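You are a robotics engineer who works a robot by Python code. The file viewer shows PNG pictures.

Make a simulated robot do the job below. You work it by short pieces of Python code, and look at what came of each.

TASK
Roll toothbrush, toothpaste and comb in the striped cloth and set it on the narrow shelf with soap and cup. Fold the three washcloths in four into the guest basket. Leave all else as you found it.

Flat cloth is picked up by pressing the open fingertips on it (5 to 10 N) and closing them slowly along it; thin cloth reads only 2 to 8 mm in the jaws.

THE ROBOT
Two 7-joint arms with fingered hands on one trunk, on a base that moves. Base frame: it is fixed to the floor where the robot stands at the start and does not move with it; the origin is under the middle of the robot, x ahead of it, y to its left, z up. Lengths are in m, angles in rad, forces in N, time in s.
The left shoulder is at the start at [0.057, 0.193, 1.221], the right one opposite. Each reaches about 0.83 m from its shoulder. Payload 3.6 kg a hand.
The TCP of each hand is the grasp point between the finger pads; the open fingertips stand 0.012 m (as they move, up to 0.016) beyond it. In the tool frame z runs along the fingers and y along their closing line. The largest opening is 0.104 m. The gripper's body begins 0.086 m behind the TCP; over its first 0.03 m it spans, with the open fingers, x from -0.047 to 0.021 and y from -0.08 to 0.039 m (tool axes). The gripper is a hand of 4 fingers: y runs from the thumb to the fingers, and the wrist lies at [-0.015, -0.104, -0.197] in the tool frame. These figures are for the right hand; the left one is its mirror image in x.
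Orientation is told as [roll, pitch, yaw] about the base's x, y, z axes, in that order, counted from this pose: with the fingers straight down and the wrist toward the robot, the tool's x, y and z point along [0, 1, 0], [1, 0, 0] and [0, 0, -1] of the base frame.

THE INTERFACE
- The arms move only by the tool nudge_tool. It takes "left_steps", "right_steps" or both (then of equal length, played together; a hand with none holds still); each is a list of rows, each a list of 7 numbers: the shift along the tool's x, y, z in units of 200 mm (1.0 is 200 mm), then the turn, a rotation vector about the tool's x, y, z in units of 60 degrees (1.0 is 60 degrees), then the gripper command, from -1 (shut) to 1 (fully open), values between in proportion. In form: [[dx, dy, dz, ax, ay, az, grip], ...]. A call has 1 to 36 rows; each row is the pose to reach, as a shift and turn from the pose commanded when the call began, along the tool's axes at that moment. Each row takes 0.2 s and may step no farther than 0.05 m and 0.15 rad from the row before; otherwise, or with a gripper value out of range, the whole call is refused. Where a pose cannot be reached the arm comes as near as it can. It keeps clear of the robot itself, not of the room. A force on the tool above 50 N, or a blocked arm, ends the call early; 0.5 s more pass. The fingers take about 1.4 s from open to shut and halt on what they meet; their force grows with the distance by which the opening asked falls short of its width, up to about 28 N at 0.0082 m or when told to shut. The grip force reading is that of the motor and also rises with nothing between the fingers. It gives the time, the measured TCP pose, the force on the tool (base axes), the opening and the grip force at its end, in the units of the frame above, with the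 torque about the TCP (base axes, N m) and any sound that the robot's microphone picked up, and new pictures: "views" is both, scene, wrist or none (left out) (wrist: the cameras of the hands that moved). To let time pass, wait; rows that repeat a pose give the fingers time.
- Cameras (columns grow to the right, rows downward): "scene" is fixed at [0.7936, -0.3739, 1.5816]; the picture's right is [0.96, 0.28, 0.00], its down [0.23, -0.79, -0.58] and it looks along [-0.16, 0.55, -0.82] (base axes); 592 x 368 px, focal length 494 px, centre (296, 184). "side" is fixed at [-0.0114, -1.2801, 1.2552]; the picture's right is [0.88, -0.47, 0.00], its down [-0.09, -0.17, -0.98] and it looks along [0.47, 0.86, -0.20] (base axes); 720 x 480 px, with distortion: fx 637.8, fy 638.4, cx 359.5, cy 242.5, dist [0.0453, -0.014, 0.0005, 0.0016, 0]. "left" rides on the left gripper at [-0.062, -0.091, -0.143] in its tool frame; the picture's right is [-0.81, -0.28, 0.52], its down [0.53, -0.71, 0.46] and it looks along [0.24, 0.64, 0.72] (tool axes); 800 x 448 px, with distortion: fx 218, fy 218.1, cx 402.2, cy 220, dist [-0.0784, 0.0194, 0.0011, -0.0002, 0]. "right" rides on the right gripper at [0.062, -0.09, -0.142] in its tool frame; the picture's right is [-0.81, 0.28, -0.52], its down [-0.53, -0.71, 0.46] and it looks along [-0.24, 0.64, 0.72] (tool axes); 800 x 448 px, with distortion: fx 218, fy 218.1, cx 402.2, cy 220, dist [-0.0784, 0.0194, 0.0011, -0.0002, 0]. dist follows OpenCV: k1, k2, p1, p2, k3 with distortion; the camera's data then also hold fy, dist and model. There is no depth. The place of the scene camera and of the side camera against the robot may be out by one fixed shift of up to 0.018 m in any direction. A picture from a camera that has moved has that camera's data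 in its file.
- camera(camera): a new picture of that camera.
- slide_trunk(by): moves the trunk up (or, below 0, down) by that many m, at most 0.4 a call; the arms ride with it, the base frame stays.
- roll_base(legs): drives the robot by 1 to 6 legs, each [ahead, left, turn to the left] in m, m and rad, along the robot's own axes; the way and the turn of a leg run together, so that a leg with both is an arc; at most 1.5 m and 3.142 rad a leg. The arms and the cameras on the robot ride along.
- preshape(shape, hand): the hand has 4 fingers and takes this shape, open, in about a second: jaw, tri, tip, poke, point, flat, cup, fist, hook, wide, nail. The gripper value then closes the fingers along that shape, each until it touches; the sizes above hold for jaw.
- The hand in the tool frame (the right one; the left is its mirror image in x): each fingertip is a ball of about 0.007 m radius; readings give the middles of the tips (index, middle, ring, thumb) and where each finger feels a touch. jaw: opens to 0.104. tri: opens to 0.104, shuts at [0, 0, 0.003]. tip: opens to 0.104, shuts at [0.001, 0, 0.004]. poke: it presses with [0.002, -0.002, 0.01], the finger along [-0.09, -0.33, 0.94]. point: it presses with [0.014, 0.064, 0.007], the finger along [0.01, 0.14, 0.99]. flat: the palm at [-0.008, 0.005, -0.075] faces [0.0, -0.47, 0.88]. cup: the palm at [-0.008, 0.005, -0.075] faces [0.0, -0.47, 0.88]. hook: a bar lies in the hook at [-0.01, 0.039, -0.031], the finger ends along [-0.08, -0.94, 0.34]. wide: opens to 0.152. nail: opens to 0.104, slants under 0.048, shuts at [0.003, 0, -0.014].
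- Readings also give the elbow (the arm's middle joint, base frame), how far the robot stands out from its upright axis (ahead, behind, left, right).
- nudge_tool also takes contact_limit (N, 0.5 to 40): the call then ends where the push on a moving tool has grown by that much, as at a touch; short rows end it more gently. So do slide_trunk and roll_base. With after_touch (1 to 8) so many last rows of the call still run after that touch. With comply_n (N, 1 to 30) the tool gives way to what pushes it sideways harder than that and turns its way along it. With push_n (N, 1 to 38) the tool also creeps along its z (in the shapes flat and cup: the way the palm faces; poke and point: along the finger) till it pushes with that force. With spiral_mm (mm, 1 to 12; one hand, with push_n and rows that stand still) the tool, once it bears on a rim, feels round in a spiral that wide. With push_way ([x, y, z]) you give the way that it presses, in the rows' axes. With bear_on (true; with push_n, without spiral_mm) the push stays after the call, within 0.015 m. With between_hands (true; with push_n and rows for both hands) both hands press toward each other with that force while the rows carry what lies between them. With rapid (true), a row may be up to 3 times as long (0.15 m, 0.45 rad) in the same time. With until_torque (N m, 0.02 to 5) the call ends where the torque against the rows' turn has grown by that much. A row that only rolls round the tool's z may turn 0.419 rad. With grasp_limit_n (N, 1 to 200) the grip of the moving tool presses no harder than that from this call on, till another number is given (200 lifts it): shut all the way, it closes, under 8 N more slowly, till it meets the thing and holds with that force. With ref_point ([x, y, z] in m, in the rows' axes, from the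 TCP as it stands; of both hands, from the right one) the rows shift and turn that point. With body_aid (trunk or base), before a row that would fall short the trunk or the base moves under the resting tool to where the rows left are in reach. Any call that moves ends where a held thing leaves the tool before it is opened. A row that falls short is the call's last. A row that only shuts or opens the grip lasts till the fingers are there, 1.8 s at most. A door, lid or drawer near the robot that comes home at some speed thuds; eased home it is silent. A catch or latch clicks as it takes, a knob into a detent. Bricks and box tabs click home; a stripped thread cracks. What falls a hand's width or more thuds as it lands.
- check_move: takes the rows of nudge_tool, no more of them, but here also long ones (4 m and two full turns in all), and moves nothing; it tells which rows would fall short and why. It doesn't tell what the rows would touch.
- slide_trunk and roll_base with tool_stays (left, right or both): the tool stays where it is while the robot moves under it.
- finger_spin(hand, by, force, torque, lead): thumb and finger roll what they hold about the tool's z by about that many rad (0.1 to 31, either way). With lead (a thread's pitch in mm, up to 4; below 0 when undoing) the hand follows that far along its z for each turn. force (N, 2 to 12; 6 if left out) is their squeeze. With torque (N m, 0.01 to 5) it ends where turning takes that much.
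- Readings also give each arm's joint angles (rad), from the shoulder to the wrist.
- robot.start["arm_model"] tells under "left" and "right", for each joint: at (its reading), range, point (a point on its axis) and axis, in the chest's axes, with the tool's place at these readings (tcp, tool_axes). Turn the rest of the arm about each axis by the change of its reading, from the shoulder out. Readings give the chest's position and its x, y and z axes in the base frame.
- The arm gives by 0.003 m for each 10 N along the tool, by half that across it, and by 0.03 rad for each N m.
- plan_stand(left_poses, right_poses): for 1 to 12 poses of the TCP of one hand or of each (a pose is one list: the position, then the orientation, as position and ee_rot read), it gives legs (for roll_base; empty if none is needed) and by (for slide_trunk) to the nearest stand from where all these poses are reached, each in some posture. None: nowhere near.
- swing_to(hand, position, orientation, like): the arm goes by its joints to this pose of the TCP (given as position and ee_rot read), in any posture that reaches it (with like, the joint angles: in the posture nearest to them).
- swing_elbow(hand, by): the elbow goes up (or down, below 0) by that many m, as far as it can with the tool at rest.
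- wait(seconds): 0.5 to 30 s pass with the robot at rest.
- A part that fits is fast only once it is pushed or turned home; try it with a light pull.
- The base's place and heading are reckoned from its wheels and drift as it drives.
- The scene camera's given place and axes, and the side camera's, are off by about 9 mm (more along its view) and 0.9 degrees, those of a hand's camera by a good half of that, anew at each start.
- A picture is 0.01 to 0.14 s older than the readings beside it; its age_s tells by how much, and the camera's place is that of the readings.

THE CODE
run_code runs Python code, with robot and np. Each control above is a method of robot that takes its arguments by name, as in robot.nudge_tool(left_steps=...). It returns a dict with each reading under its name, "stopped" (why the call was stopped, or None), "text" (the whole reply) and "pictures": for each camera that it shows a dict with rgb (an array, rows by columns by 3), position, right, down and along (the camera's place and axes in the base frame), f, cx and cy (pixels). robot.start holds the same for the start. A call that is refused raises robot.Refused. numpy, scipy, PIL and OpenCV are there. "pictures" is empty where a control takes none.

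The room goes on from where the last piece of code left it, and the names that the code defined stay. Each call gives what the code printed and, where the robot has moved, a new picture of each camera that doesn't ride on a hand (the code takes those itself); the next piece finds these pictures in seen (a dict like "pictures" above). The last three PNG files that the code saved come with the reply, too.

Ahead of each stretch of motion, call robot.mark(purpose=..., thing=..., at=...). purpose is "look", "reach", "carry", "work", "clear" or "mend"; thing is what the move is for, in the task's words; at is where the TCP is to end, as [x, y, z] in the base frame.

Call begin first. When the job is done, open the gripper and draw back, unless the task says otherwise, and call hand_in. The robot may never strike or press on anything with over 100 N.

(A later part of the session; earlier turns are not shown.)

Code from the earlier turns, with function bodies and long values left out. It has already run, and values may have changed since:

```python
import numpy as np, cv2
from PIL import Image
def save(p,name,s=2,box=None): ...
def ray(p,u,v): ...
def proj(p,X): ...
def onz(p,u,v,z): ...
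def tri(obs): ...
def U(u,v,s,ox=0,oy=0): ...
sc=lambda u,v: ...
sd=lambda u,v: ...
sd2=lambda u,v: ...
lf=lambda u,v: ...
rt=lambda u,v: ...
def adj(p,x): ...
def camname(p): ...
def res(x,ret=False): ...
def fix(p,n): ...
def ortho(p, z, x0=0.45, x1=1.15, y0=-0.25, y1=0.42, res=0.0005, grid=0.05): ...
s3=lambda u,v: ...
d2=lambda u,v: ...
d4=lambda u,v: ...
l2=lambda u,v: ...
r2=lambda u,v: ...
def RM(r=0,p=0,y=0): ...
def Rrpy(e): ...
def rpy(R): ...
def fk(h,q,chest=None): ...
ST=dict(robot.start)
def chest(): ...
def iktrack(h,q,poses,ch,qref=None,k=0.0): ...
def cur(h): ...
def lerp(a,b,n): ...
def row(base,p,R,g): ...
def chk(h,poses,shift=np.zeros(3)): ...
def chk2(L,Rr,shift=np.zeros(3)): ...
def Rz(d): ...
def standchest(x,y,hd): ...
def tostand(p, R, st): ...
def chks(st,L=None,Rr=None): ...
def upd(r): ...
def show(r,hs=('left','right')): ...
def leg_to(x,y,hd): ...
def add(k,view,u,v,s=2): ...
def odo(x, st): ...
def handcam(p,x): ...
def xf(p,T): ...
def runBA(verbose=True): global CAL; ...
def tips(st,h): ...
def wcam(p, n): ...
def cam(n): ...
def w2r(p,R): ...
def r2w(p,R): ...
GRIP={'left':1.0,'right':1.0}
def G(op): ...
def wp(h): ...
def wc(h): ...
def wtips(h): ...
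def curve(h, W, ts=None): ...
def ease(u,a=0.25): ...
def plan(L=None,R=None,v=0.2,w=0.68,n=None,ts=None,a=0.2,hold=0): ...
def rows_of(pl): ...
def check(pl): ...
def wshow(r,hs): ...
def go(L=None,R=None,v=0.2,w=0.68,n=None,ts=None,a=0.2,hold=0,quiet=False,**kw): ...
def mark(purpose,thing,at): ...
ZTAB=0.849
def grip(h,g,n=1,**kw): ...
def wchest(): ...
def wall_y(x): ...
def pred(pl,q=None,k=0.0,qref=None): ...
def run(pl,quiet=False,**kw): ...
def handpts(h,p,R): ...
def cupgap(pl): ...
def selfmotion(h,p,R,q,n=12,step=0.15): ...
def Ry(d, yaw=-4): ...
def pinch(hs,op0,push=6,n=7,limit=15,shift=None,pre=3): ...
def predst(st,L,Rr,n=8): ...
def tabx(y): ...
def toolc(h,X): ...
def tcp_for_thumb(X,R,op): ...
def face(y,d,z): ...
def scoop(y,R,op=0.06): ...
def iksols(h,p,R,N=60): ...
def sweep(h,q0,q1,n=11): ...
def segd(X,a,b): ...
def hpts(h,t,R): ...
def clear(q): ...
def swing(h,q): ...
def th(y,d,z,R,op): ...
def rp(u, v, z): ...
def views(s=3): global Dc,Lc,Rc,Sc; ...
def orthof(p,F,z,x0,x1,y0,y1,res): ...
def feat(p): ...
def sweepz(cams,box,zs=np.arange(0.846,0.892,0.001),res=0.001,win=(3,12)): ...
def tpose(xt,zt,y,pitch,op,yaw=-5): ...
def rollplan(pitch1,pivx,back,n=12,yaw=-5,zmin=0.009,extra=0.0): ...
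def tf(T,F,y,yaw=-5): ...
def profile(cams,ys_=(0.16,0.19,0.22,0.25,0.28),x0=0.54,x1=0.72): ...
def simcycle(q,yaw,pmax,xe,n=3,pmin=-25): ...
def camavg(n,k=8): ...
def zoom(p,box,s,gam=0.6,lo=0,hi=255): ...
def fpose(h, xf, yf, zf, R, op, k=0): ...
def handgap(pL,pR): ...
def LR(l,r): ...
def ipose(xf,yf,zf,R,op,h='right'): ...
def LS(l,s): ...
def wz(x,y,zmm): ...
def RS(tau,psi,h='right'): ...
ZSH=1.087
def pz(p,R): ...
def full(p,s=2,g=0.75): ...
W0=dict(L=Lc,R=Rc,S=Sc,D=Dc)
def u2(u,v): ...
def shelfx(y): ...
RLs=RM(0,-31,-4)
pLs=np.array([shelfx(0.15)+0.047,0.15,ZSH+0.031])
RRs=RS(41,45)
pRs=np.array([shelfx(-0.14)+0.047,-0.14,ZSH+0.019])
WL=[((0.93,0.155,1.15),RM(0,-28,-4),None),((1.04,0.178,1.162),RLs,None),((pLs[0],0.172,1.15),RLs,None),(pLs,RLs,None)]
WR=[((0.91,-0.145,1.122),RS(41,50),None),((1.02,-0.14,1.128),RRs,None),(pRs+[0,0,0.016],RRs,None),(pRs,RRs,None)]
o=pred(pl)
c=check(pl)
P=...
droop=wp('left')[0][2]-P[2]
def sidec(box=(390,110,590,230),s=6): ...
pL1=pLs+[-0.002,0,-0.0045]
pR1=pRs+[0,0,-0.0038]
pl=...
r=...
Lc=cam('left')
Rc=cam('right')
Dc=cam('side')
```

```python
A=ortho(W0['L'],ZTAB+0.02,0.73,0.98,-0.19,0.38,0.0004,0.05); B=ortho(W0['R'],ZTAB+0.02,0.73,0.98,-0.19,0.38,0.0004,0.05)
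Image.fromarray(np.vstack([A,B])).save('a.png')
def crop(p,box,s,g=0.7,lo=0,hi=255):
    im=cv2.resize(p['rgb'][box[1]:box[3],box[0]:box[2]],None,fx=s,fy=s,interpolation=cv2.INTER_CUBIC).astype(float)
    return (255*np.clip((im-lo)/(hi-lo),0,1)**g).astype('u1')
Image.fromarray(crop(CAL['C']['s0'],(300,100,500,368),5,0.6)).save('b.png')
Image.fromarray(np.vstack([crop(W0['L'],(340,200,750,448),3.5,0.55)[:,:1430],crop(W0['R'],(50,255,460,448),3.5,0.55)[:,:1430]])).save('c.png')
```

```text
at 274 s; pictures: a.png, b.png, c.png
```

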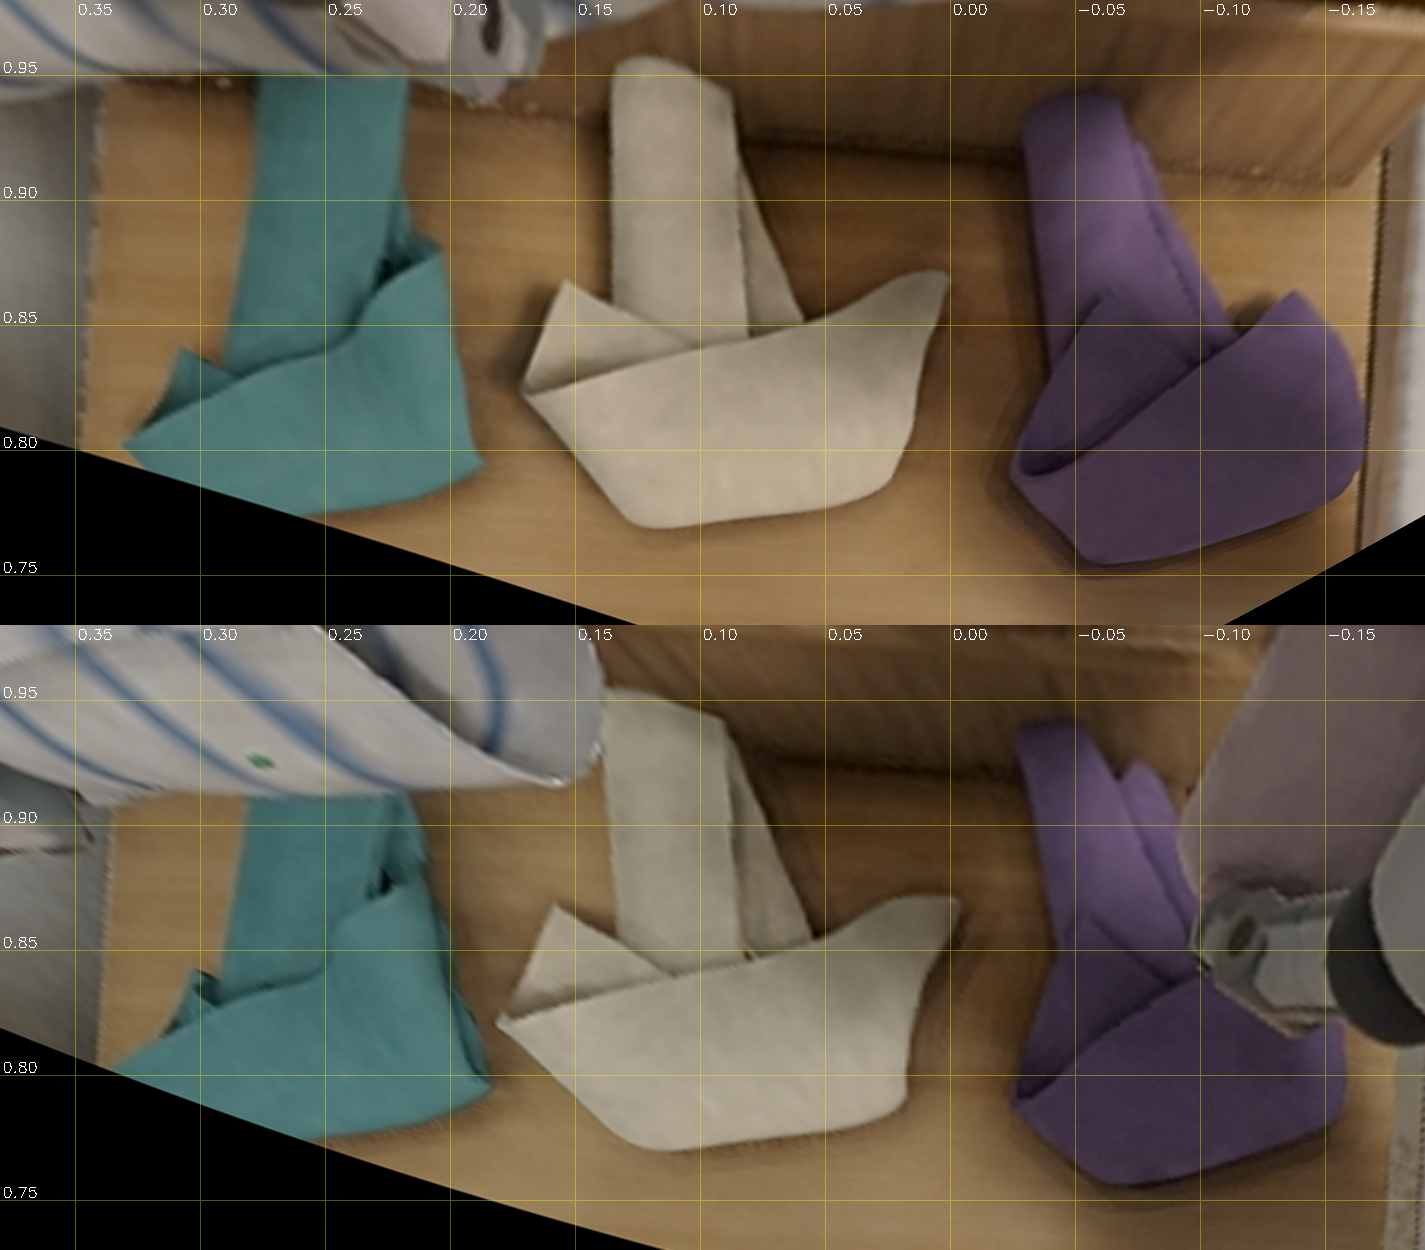

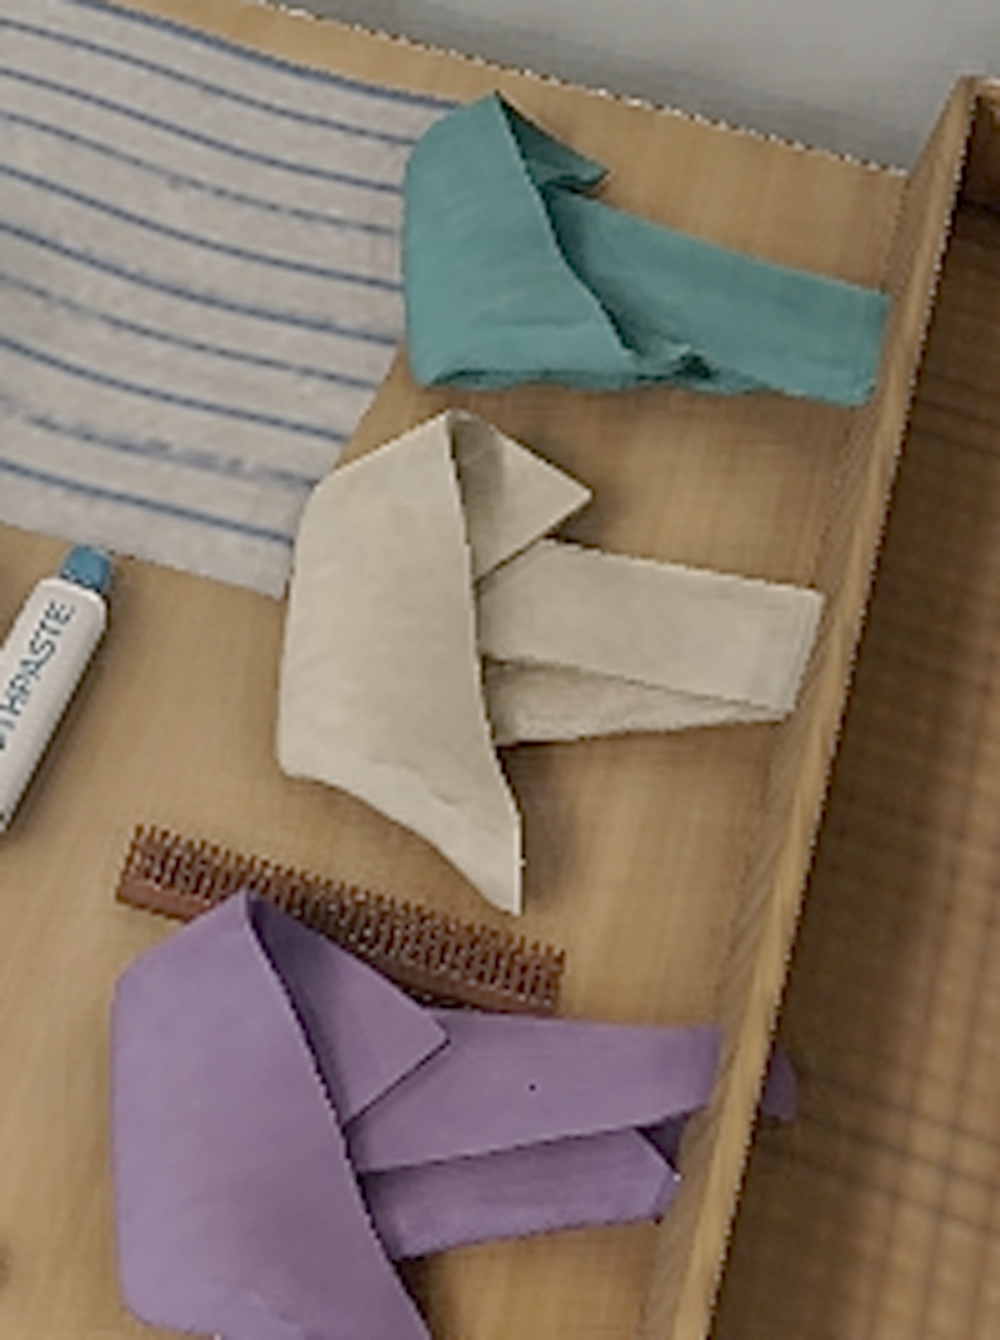

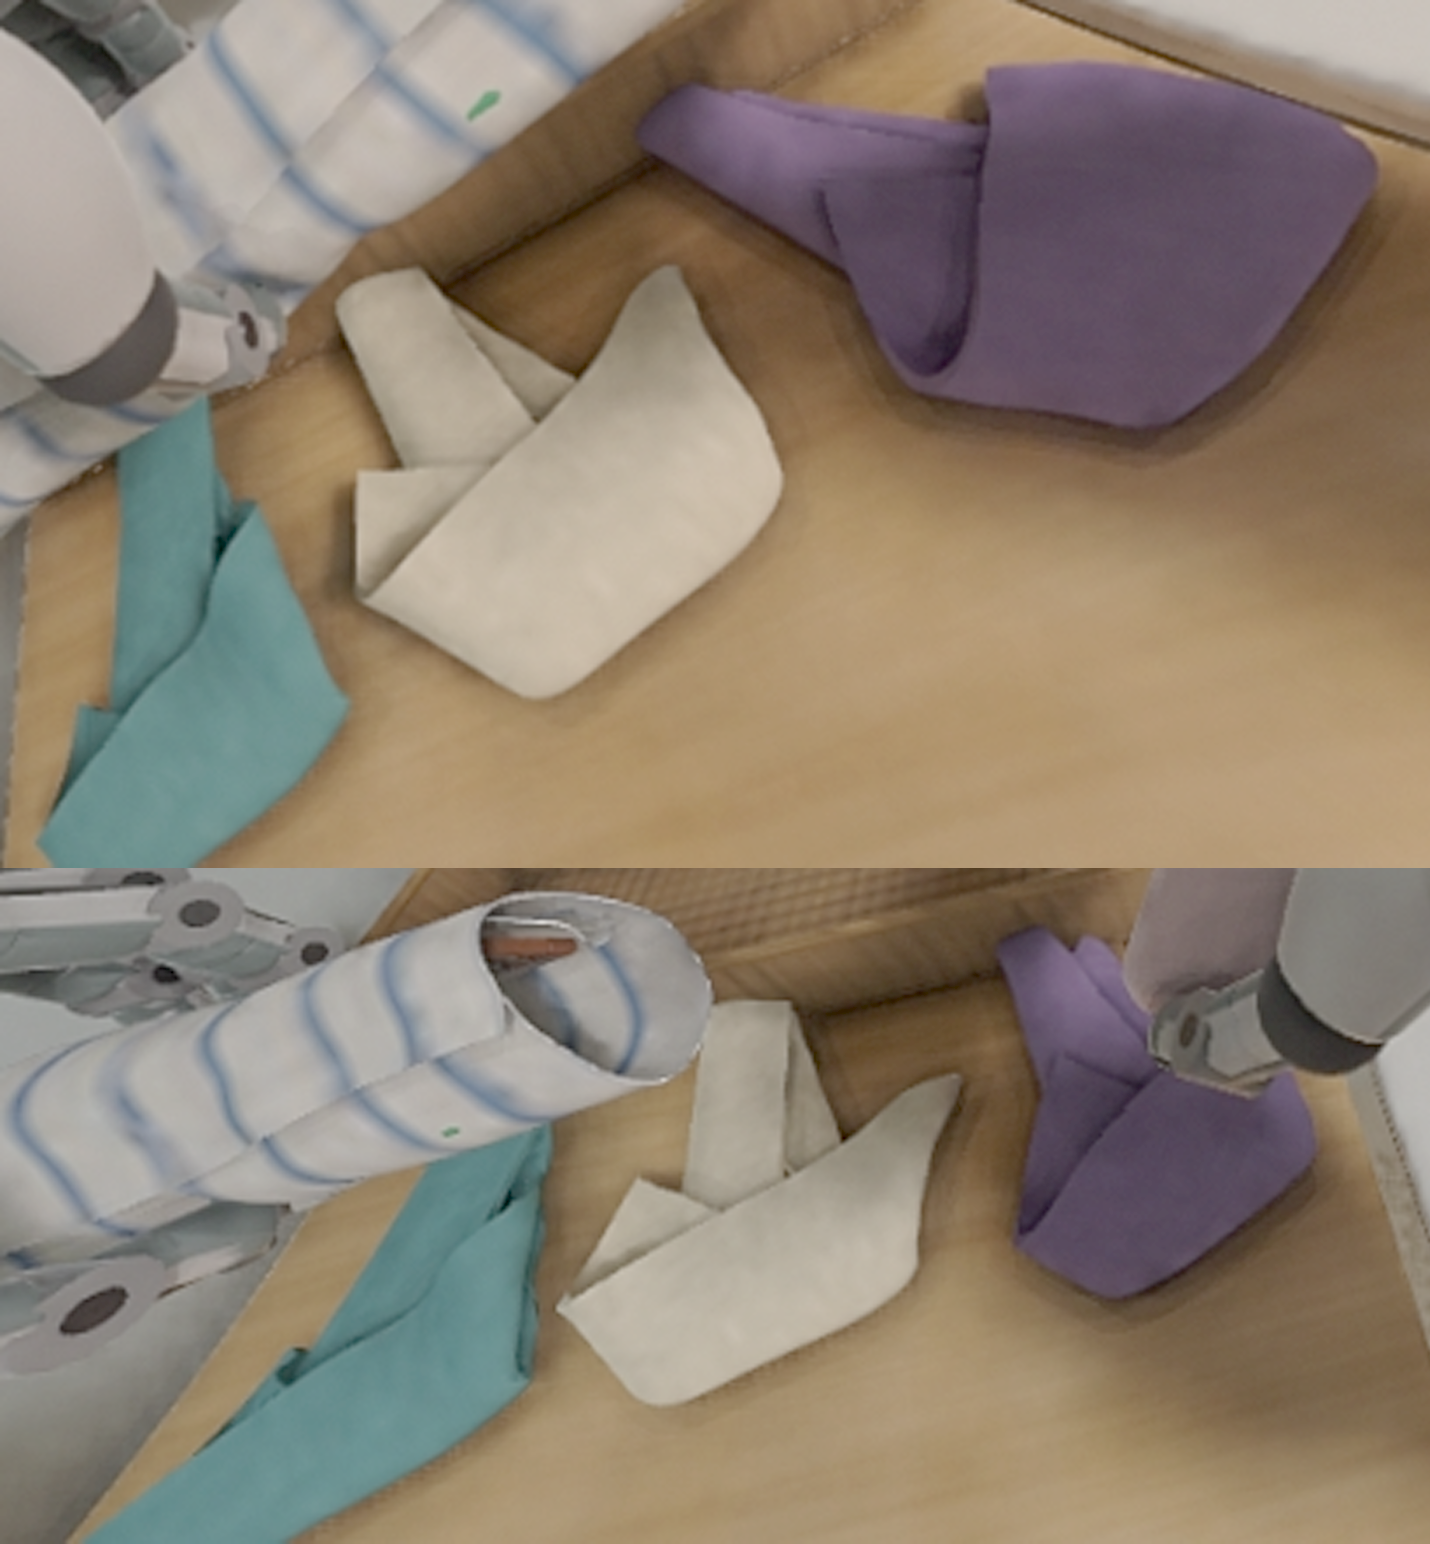

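```python
S0=CAL['C']['s0']
def fL(u,v): return (W0['L'],*U(u,v,3.5,340,200))
def fR(u,v): return (W0['R'],*U(u,v-868,3.5,50,255))
def fS(u,v): return (S0,*U(u,v,5,300,100))
T={'cream R':[fL(672,266),fR(962,1076),fS(519,914)],'cream L':[fL(358,472),fR(640,1178),fS(591,494)],'cream fold':[fL(360,598),fR(557,1308),fS(452,410)],
'cream tailR':[fL(418,268),fR(792,1001),fS(783,718)],'cream tailL':[fL(338,300),fS(824,594)],
'teal L':[fL(80,705),fR(300,1349),fS(607,172)],'teal fold':[fL(38,840),fS(497,92)],'teal R':[fL(250,503),fR(541,1207),fS(637,365)],
'purple L':[fL(820,190),fR(1058,1052),fS(448,1040)],'purple fold':[fL(915,385),fR(1018,1245),fS(246,890)],'purple R':[fL(988,68),fS(440,1345)]}
for k,v in T.items():
    P,e=tri(v); print(k,(P-[0,0,ZTAB]).round(3),e)
```

```text
cream R [ 0.869 -0.002  0.015] [4.0, 1.7, 4.7]
cream L [0.863 0.151 0.026] [1.1, 0.8, 1.5]
cream fold [0.811 0.161 0.042] [1.8, 0.5, 2.0]
cream tailR [0.937 0.086 0.024] [2.4, 1.3, 3.5]
cream tailL [0.942 0.128 0.032] [0.6, 0.6]
teal L [0.848 0.318 0.004] [1.7, 0.6, 1.2]
teal fold [0.799 0.323 0.027] [0.2, 0.2]
teal R [0.868 0.2   0.033] [4.1, 6.3, 3.4]
purple L [ 0.854 -0.057  0.032] [2.1, 4.3, 4.4]
purple fold [ 0.786 -0.026  0.024] [3.5, 1.5, 3.2]
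purple R [ 0.866 -0.141  0.016] [0.4, 0.4]
at 274 s; pictures: none, as the robot has not moved
```

```python
CUPc=np.array([0.5915,0.002])
def cupplan(tau,psi,h=0.052):
    R=RS(tau,psi); f=np.array([np.cos(np.radians(psi)),np.sin(np.radians(psi)),0]); p=np.r_[CUPc,ZTAB+h]+0.004*f
    return p,R,f
for tau,psi in ((55,25),(55,35),(62,30),(50,20)):
    p,R,f=cupplan(tau,psi)
    W=[((0.80,-0.07,1.07),RS(tau,40),1),((0.64,-0.015,1.0),R,1),(p-0.012*f+[0,0,0.062],R,1),(p-0.01*f+[0,0,0.03],R,1),(p,R,1)]
    pl=plan(R=W,v=0.22); o=iktrack('right',ST['right_joint angles'],[(a,b) for a,b,c in pl['right']],wchest())
    print(tau,psi,len(o),'err %.4f'%max(x[1] for x in o),'max j4 %.2f'%max(x[0][3] for x in o),'end',o[-1][0].round(2),'elb',o[-1][2][3].round(2),'wr',o[-1][2][5].round(2)); check(pl)
```

```text
55 25 17 err 0.0001 max j4 2.31 end [ 0.5   0.15 -1.27  2.11 -1.02 -1.86  2.41] elb [ 0.34 -0.24  0.91] wr [0.4  0.03 1.  ]
check 17 rows: every row is in reach
55 35 17 err 0.0001 max j4 2.41 end [ 0.48  0.26 -1.25  2.2  -0.94 -1.7   2.35] elb [ 0.34 -0.28  0.91] wr [ 0.4  -0.01  1.  ]
check 17 rows: every row is in reach
62 30 17 err 0.0001 max j4 2.35 end [ 0.36  0.21 -1.19  2.12 -1.13 -1.59  2.46] elb [ 0.3  -0.26  0.91] wr [0.39 0.   0.98]
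check 17 rows: every row is in reach
50 20 17 err 0.0002 max j4 2.26 end [ 0.41  0.02 -1.16  2.07 -1.09 -1.87  2.28] elb [ 0.31 -0.21  0.91] wr [0.41 0.05 1.02]
check 17 rows: every row is in reach
at 274 s; pictures: scene, side
```

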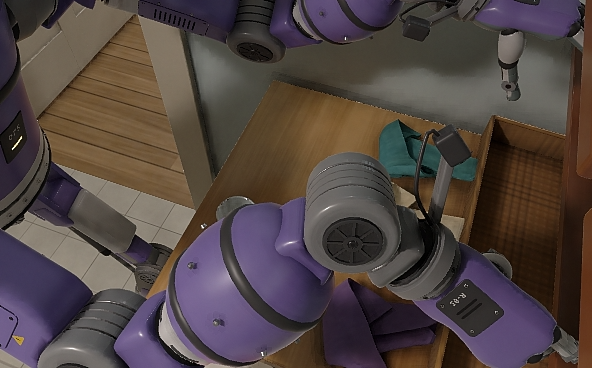

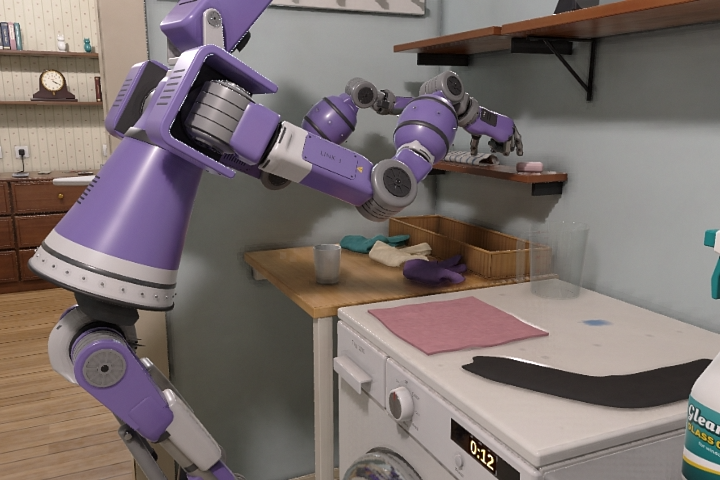

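```python
p,R,f=cupplan(55,33); pC,RC=p,R
mark('reach','cup',pC)
r=upd(robot.preshape(shape='jaw',hand='right')); GRIP['right']=1.0
W=[((0.80,-0.07,1.07),RS(53,40),1),((0.645,-0.012,1.005),R,1),(p-0.01*f+[0,0,0.066],R,1),(p-0.008*f+[0,0,0.03],R,1),(p,R,1)]
WL=[((0.93,0.165,1.12),RM(0,-28,-4),None),((0.89,0.18,1.06),RM(0,-22,-4),None),((0.865,0.185,1.01),RM(0,-17,-4),None),((0.858,0.185,0.99),RM(0,-15,-4),None),((0.855,0.185,0.98),RM(0,-14,-4),None)]
pl=plan(L=WL,R=W,v=0.2,ts=[0.25,0.52,0.7,0.85,1]); o=pred(pl); g_=min(handgap(a,b) for a,b in zip(pl['left'],pl['right'])); print(len(pl['left']),g_)
assert g_>0.02
r=run(pl)
Lc=cam('left'); Rc=cam('right'); Sc=cam('scene'); Dc=cam('side')
Image.fromarray(full(Lc)).save('a.png'); Image.fromarray(full(Rc)).save('b.png'); print(wtips('right').round(4))
```

```text
left end q [ 1.03  0.43 -0.32  1.73  0.4  -1.31  0.27] err 0.0002 elbow end [0.468 0.288 1.004] min wall gap elbow 0.031 wrist 0.098 min elbow z 1.004
right end q [ 0.52  0.24 -1.28  2.19 -0.94 -1.76  2.38] err 0.0002 elbow end [ 0.345 -0.272  0.915] min wall gap elbow 0.563 wrist 0.331 min elbow z 0.914
23 0.1269394024643665
t 280.2 stopped: None
  l [0.8573 0.1837 0.9806] rpy [ -0.2 -14.3  -3.9] F [-0.4, 0.4, -0.2] op 0.0866 gf 0.1 elb [0.471 0.287 1.004] q [ 1.03  0.42 -0.32  1.72  0.39 -1.3   0.27]
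  r [0.5959 0.0027 0.9005] rpy [ 54.9   0.1 -56.7] F [0.1, 0.2, -0.2] op 0.0964 gf 0.0 elb [ 0.311 -0.269  0.91 ] q [ 0.4   0.22 -1.18  2.19 -1.   -1.64  2.31]
  | left joints allow a turn about the tool's z of: [1.92, -2.443]
  | right joints allow a turn about the tool's z of: [0.524, -4.887]
[[ 0.6331 -0.0431  0.904 ]
 [ 0.6261 -0.0484  0.8886]
 [ 0.615  -0.0554  0.8776]
 [ 0.5648  0.0525  0.8986]]
at 281 s; pictures: scene, side, a.png, b.png
```

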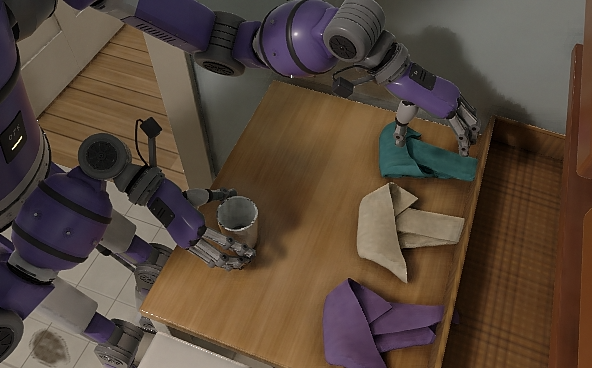

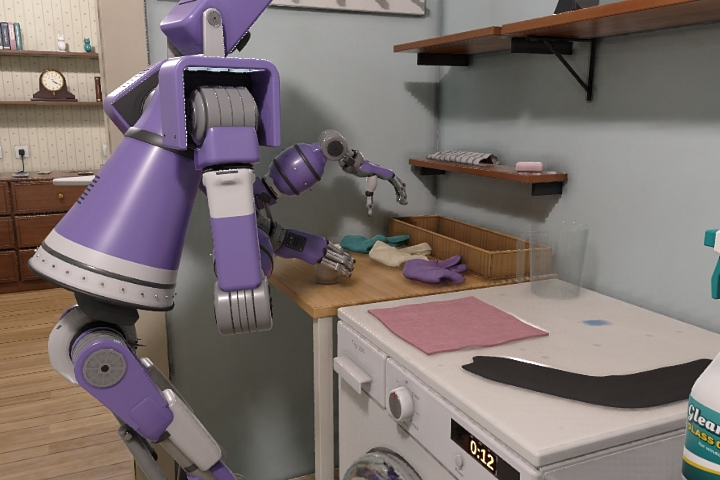

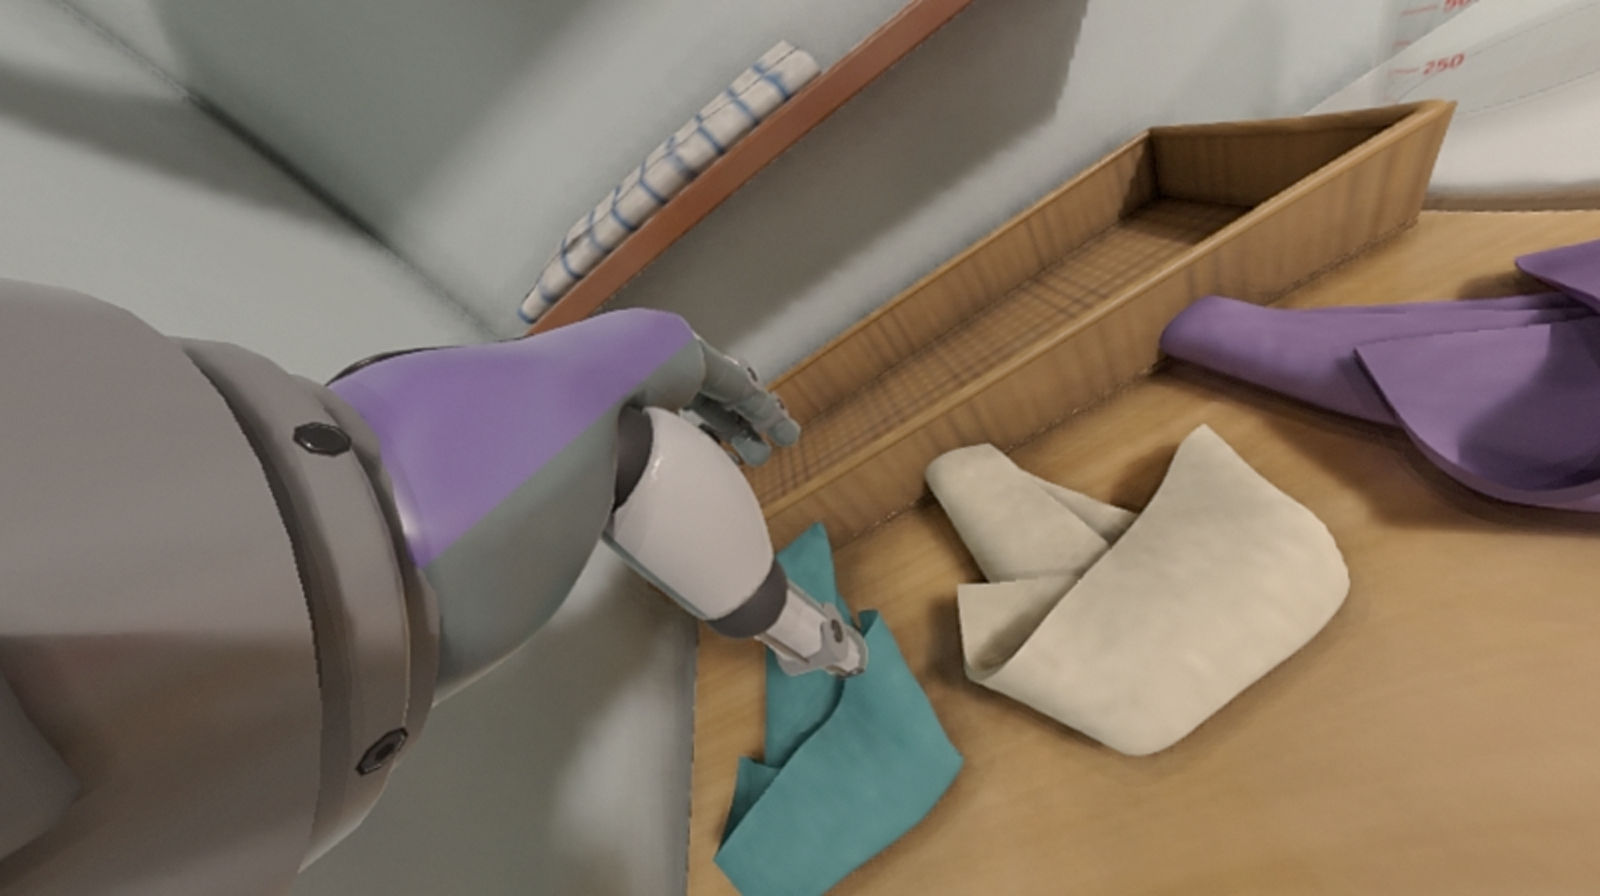

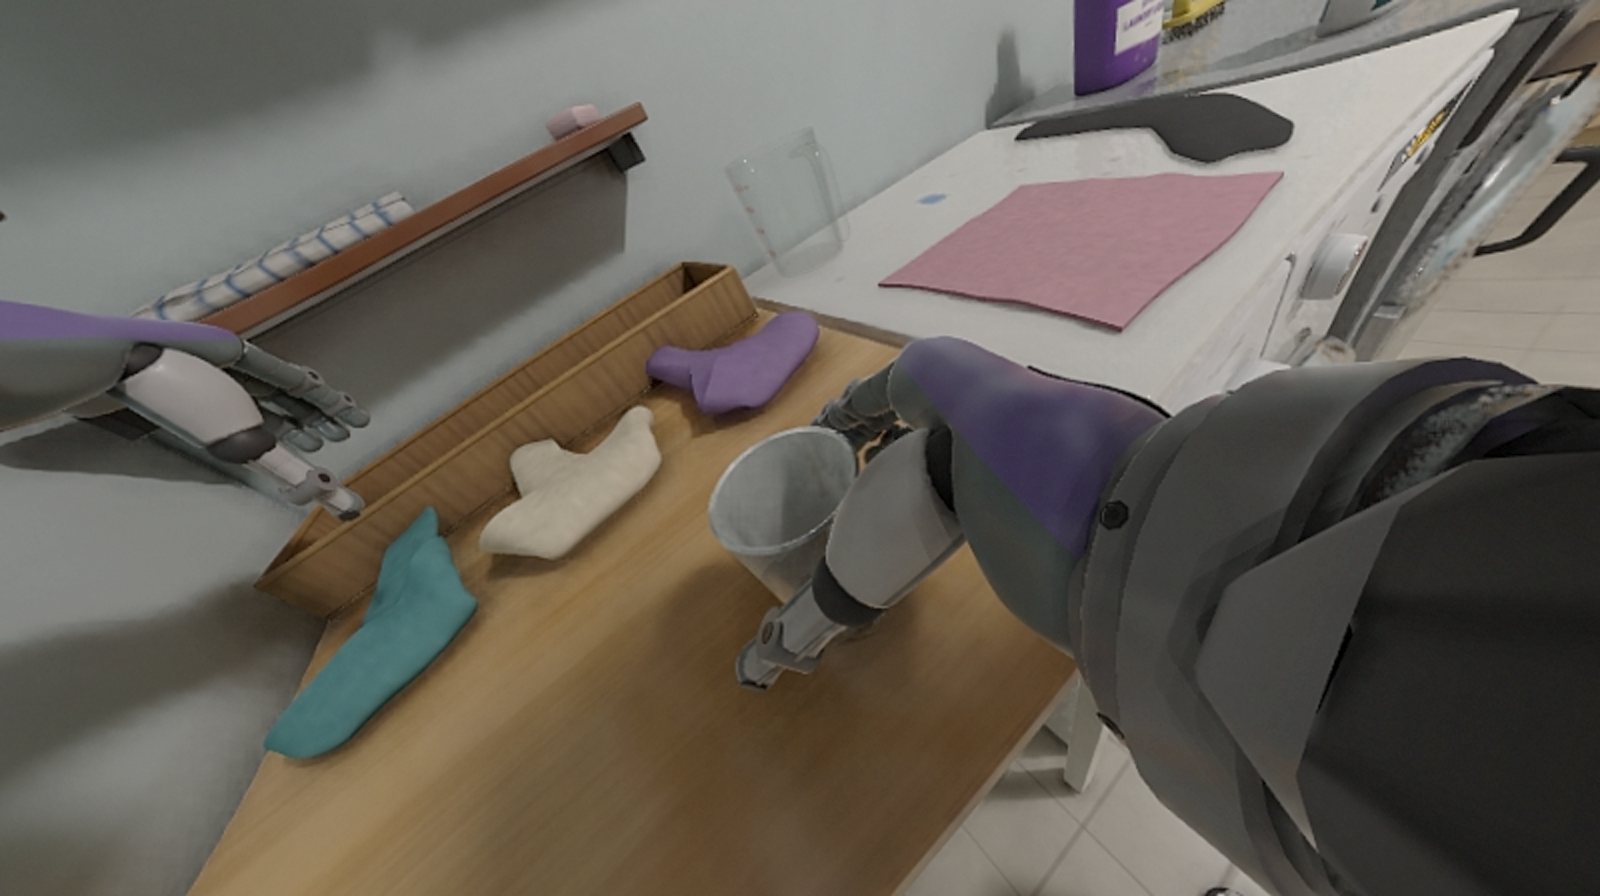

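```python
W1=dict(L=Lc,R=Rc,S=Sc,D=Dc)
pl={'right':[(pC,RC,G(o)) for o in (0.088,0.078,0.07,0.064,0.058,0.052,0.05)]}
r=run(pl,grasp_limit_n=9)
if 0.05<ST['right_opening']<0.07:
    mark('carry','cup',(shelfx(-0.035)+0.055,-0.035,ZSH+0.052))
    r=go(R=[(pC+[0.002,0,0.02],RC,None),(pC+[0.03,-0.005,0.06],RC,None)],n=6,a=0.3)
Rc=cam('right'); Lc=cam('left'); Sc=cam('scene'); Dc=cam('side')
Image.fromarray(full(Rc)).save('b.png'); Image.fromarray(sidec((270,190,470,310))).save('c.png')
```

```text
t 285.7 stopped: None
  r [0.5941 0.0038 0.9009] rpy [ 54.9   0.1 -56.7] F [0.2, 0.5, 0.8] op 0.0542 gf 8.2 elb [ 0.311 -0.262  0.913] q [ 0.4   0.21 -1.18  2.19 -1.   -1.65  2.31]
  | left_mean force: [0.07, -0.11, 0.19]
  | right_mean force: [0.09, 0.14, 0.1]
  | right_touch: [[0.0062, 0.0301, 0.0034], [-0.0111, 0.0315, 0.0027], [-0.0253, 0.0267, 0.0012], [-0.0004, -0.0276, 0.0003]]
  | right joints allow a turn about the tool's z of: [0.524, -4.887]
t 287.4 stopped: None
  r [ 6.242e-01 -1.000e-04  9.621e-01] rpy [ 54.9   0.1 -56.7] F [-0.4, -0.1, -1.2] op 0.0531 gf 9.0 elb [ 0.344 -0.241  0.91 ] q [ 0.5   0.13 -1.11  2.31 -0.92 -1.75  2.1 ]
  | right_touch: [[0.0061, 0.0294, 0.0031], [-0.011, 0.0303, 0.0037], [-0.027, 0.027, 0.0006], [-0.001, -0.0292, -0.0001]]
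  | right joints allow a turn about the tool's z of: [0.524, -4.712]
at 287 s; pictures: scene, side, b.png, c.png
```

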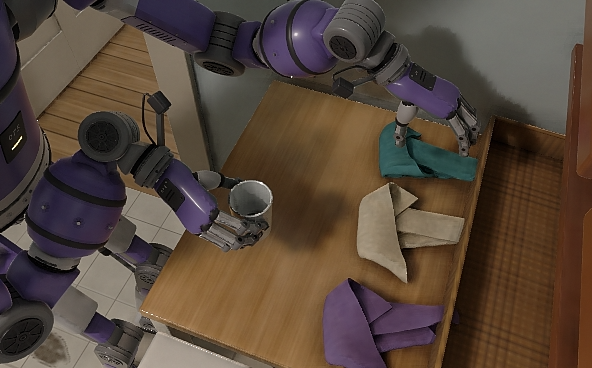

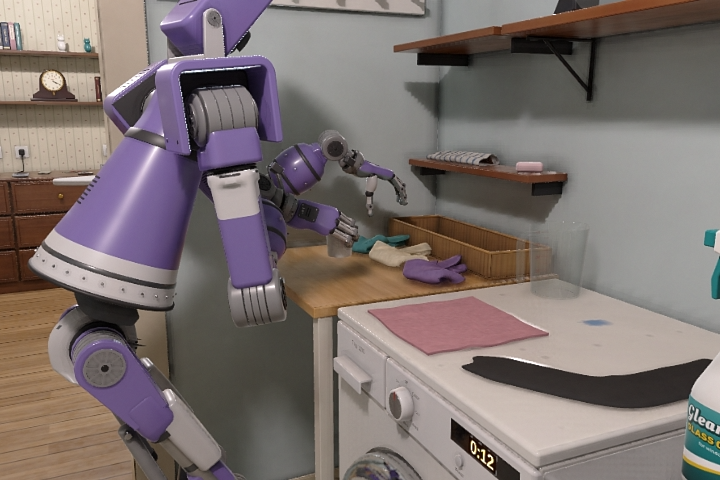

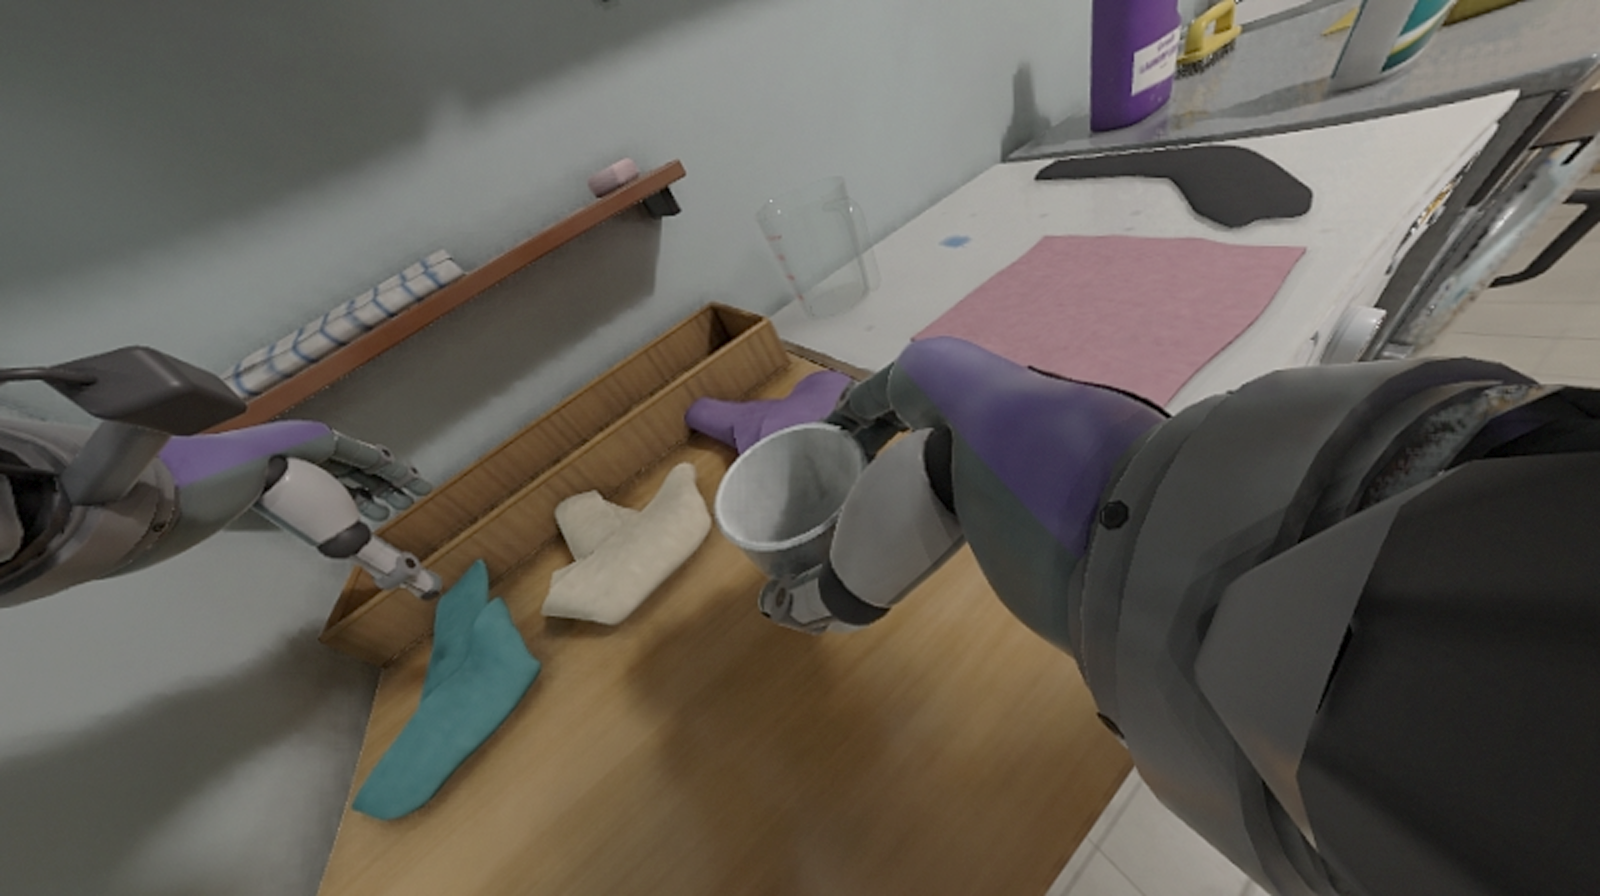

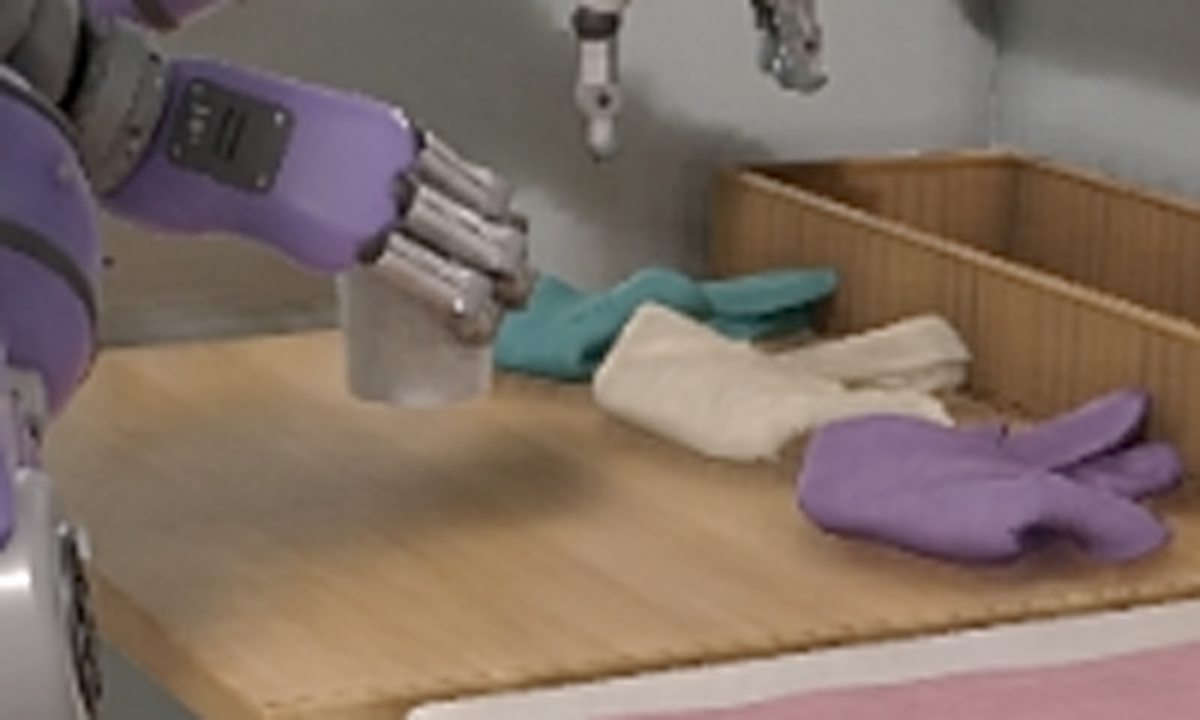

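```python
RC2=RS(55,36); f=np.array([np.cos(np.radians(36)),np.sin(np.radians(36)),0])
pC2=np.array([shelfx(-0.027)+0.053,-0.027,ZSH+0.0514])+0.004*f
W=[((0.76,-0.05,1.085),RS(55,36),None),((0.93,-0.045,1.16),RC2,None),(pC2+[-0.03,-0.002,0.026],RC2,None),(pC2+[0,0,0.016],RC2,None),(pC2+[0,0,0.004],RC2,None)]
pl=plan(R=W,v=0.2,ts=[0.26,0.55,0.74,0.87,1],a=0.2); o=pred(pl); g_=min(handgap(wp('left'),b) for b in pl['right']); print(len(pl['right']),g_,max(x[2][5][2] for x in o['right']))
assert g_>0.02 and check(pl)
r=run(pl)
if not r['stopped']:
    r=go(R=[(pC2+[0,0,-0.003],RC2,None)],n=3,a=0,contact_limit=2.0)
Rc=cam('right'); Lc=cam('left'); Sc=cam('scene'); Dc=cam('side')
Image.fromarray(full(Rc)).save('b.png'); Image.fromarray(sidec()).save('c.png')
```

```text
right end q [ 1.79 -0.19 -0.4   0.47 -0.23 -0.9   1.83] err 0.0001 elbow end [ 0.601 -0.143  1.194] min wall gap elbow 0.453 wrist 0.336 min elbow z 0.912
23 0.10486172942729265 1.2652629258859474
check 23 rows: every row is in reach
t 292.4 stopped: None
  r [ 1.0652 -0.0241  1.1435] rpy [ 55.1  -0.1 -54.1] F [0.0, -0.1, -1.6] op 0.053 gf 9.0 elb [ 0.608 -0.162  1.211] q [ 1.89 -0.08 -1.02  0.48  0.28 -0.9   2.04]
  | right_touch: [[0.0057, 0.0288, 0.0025], [-0.0112, 0.0293, 0.0027], [-0.0253, 0.0268, 0.0012], [-0.0014, -0.0296, 0.0]]
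  | right joints allow a turn about the tool's z of: [0.0, -1.571]
t 293.5 stopped: stopped in row 3 (right hand): the force on the tool changed by as much as was asked; the commanded pose now lies on the row's line, as far along as the tool got
  r [ 1.0659 -0.0226  1.1414] rpy [ 54.9  -0.1 -54.1] F [-0.9, -0.4, -0.6] op 0.053 gf 8.7 elb [ 0.608 -0.161  1.211] q [ 1.9  -0.08 -1.03  0.48  0.28 -0.9   2.04]
  | right_touch: [[0.006, 0.0286, 0.0035], [-0.0118, 0.03, 0.0028], [-0.0257, 0.0268, 0.0015], [-0.0012, -0.0293, -0.0008]]
  | right joints allow a turn about the tool's z of: [0.0, -1.571]
  | stopped in row 3 (right hand): the force on the tool changed by as much as was asked; the commanded pose now lies on the row's line, as far along as the tool got
at 294 s; pictures: scene, side, b.png, c.png
```

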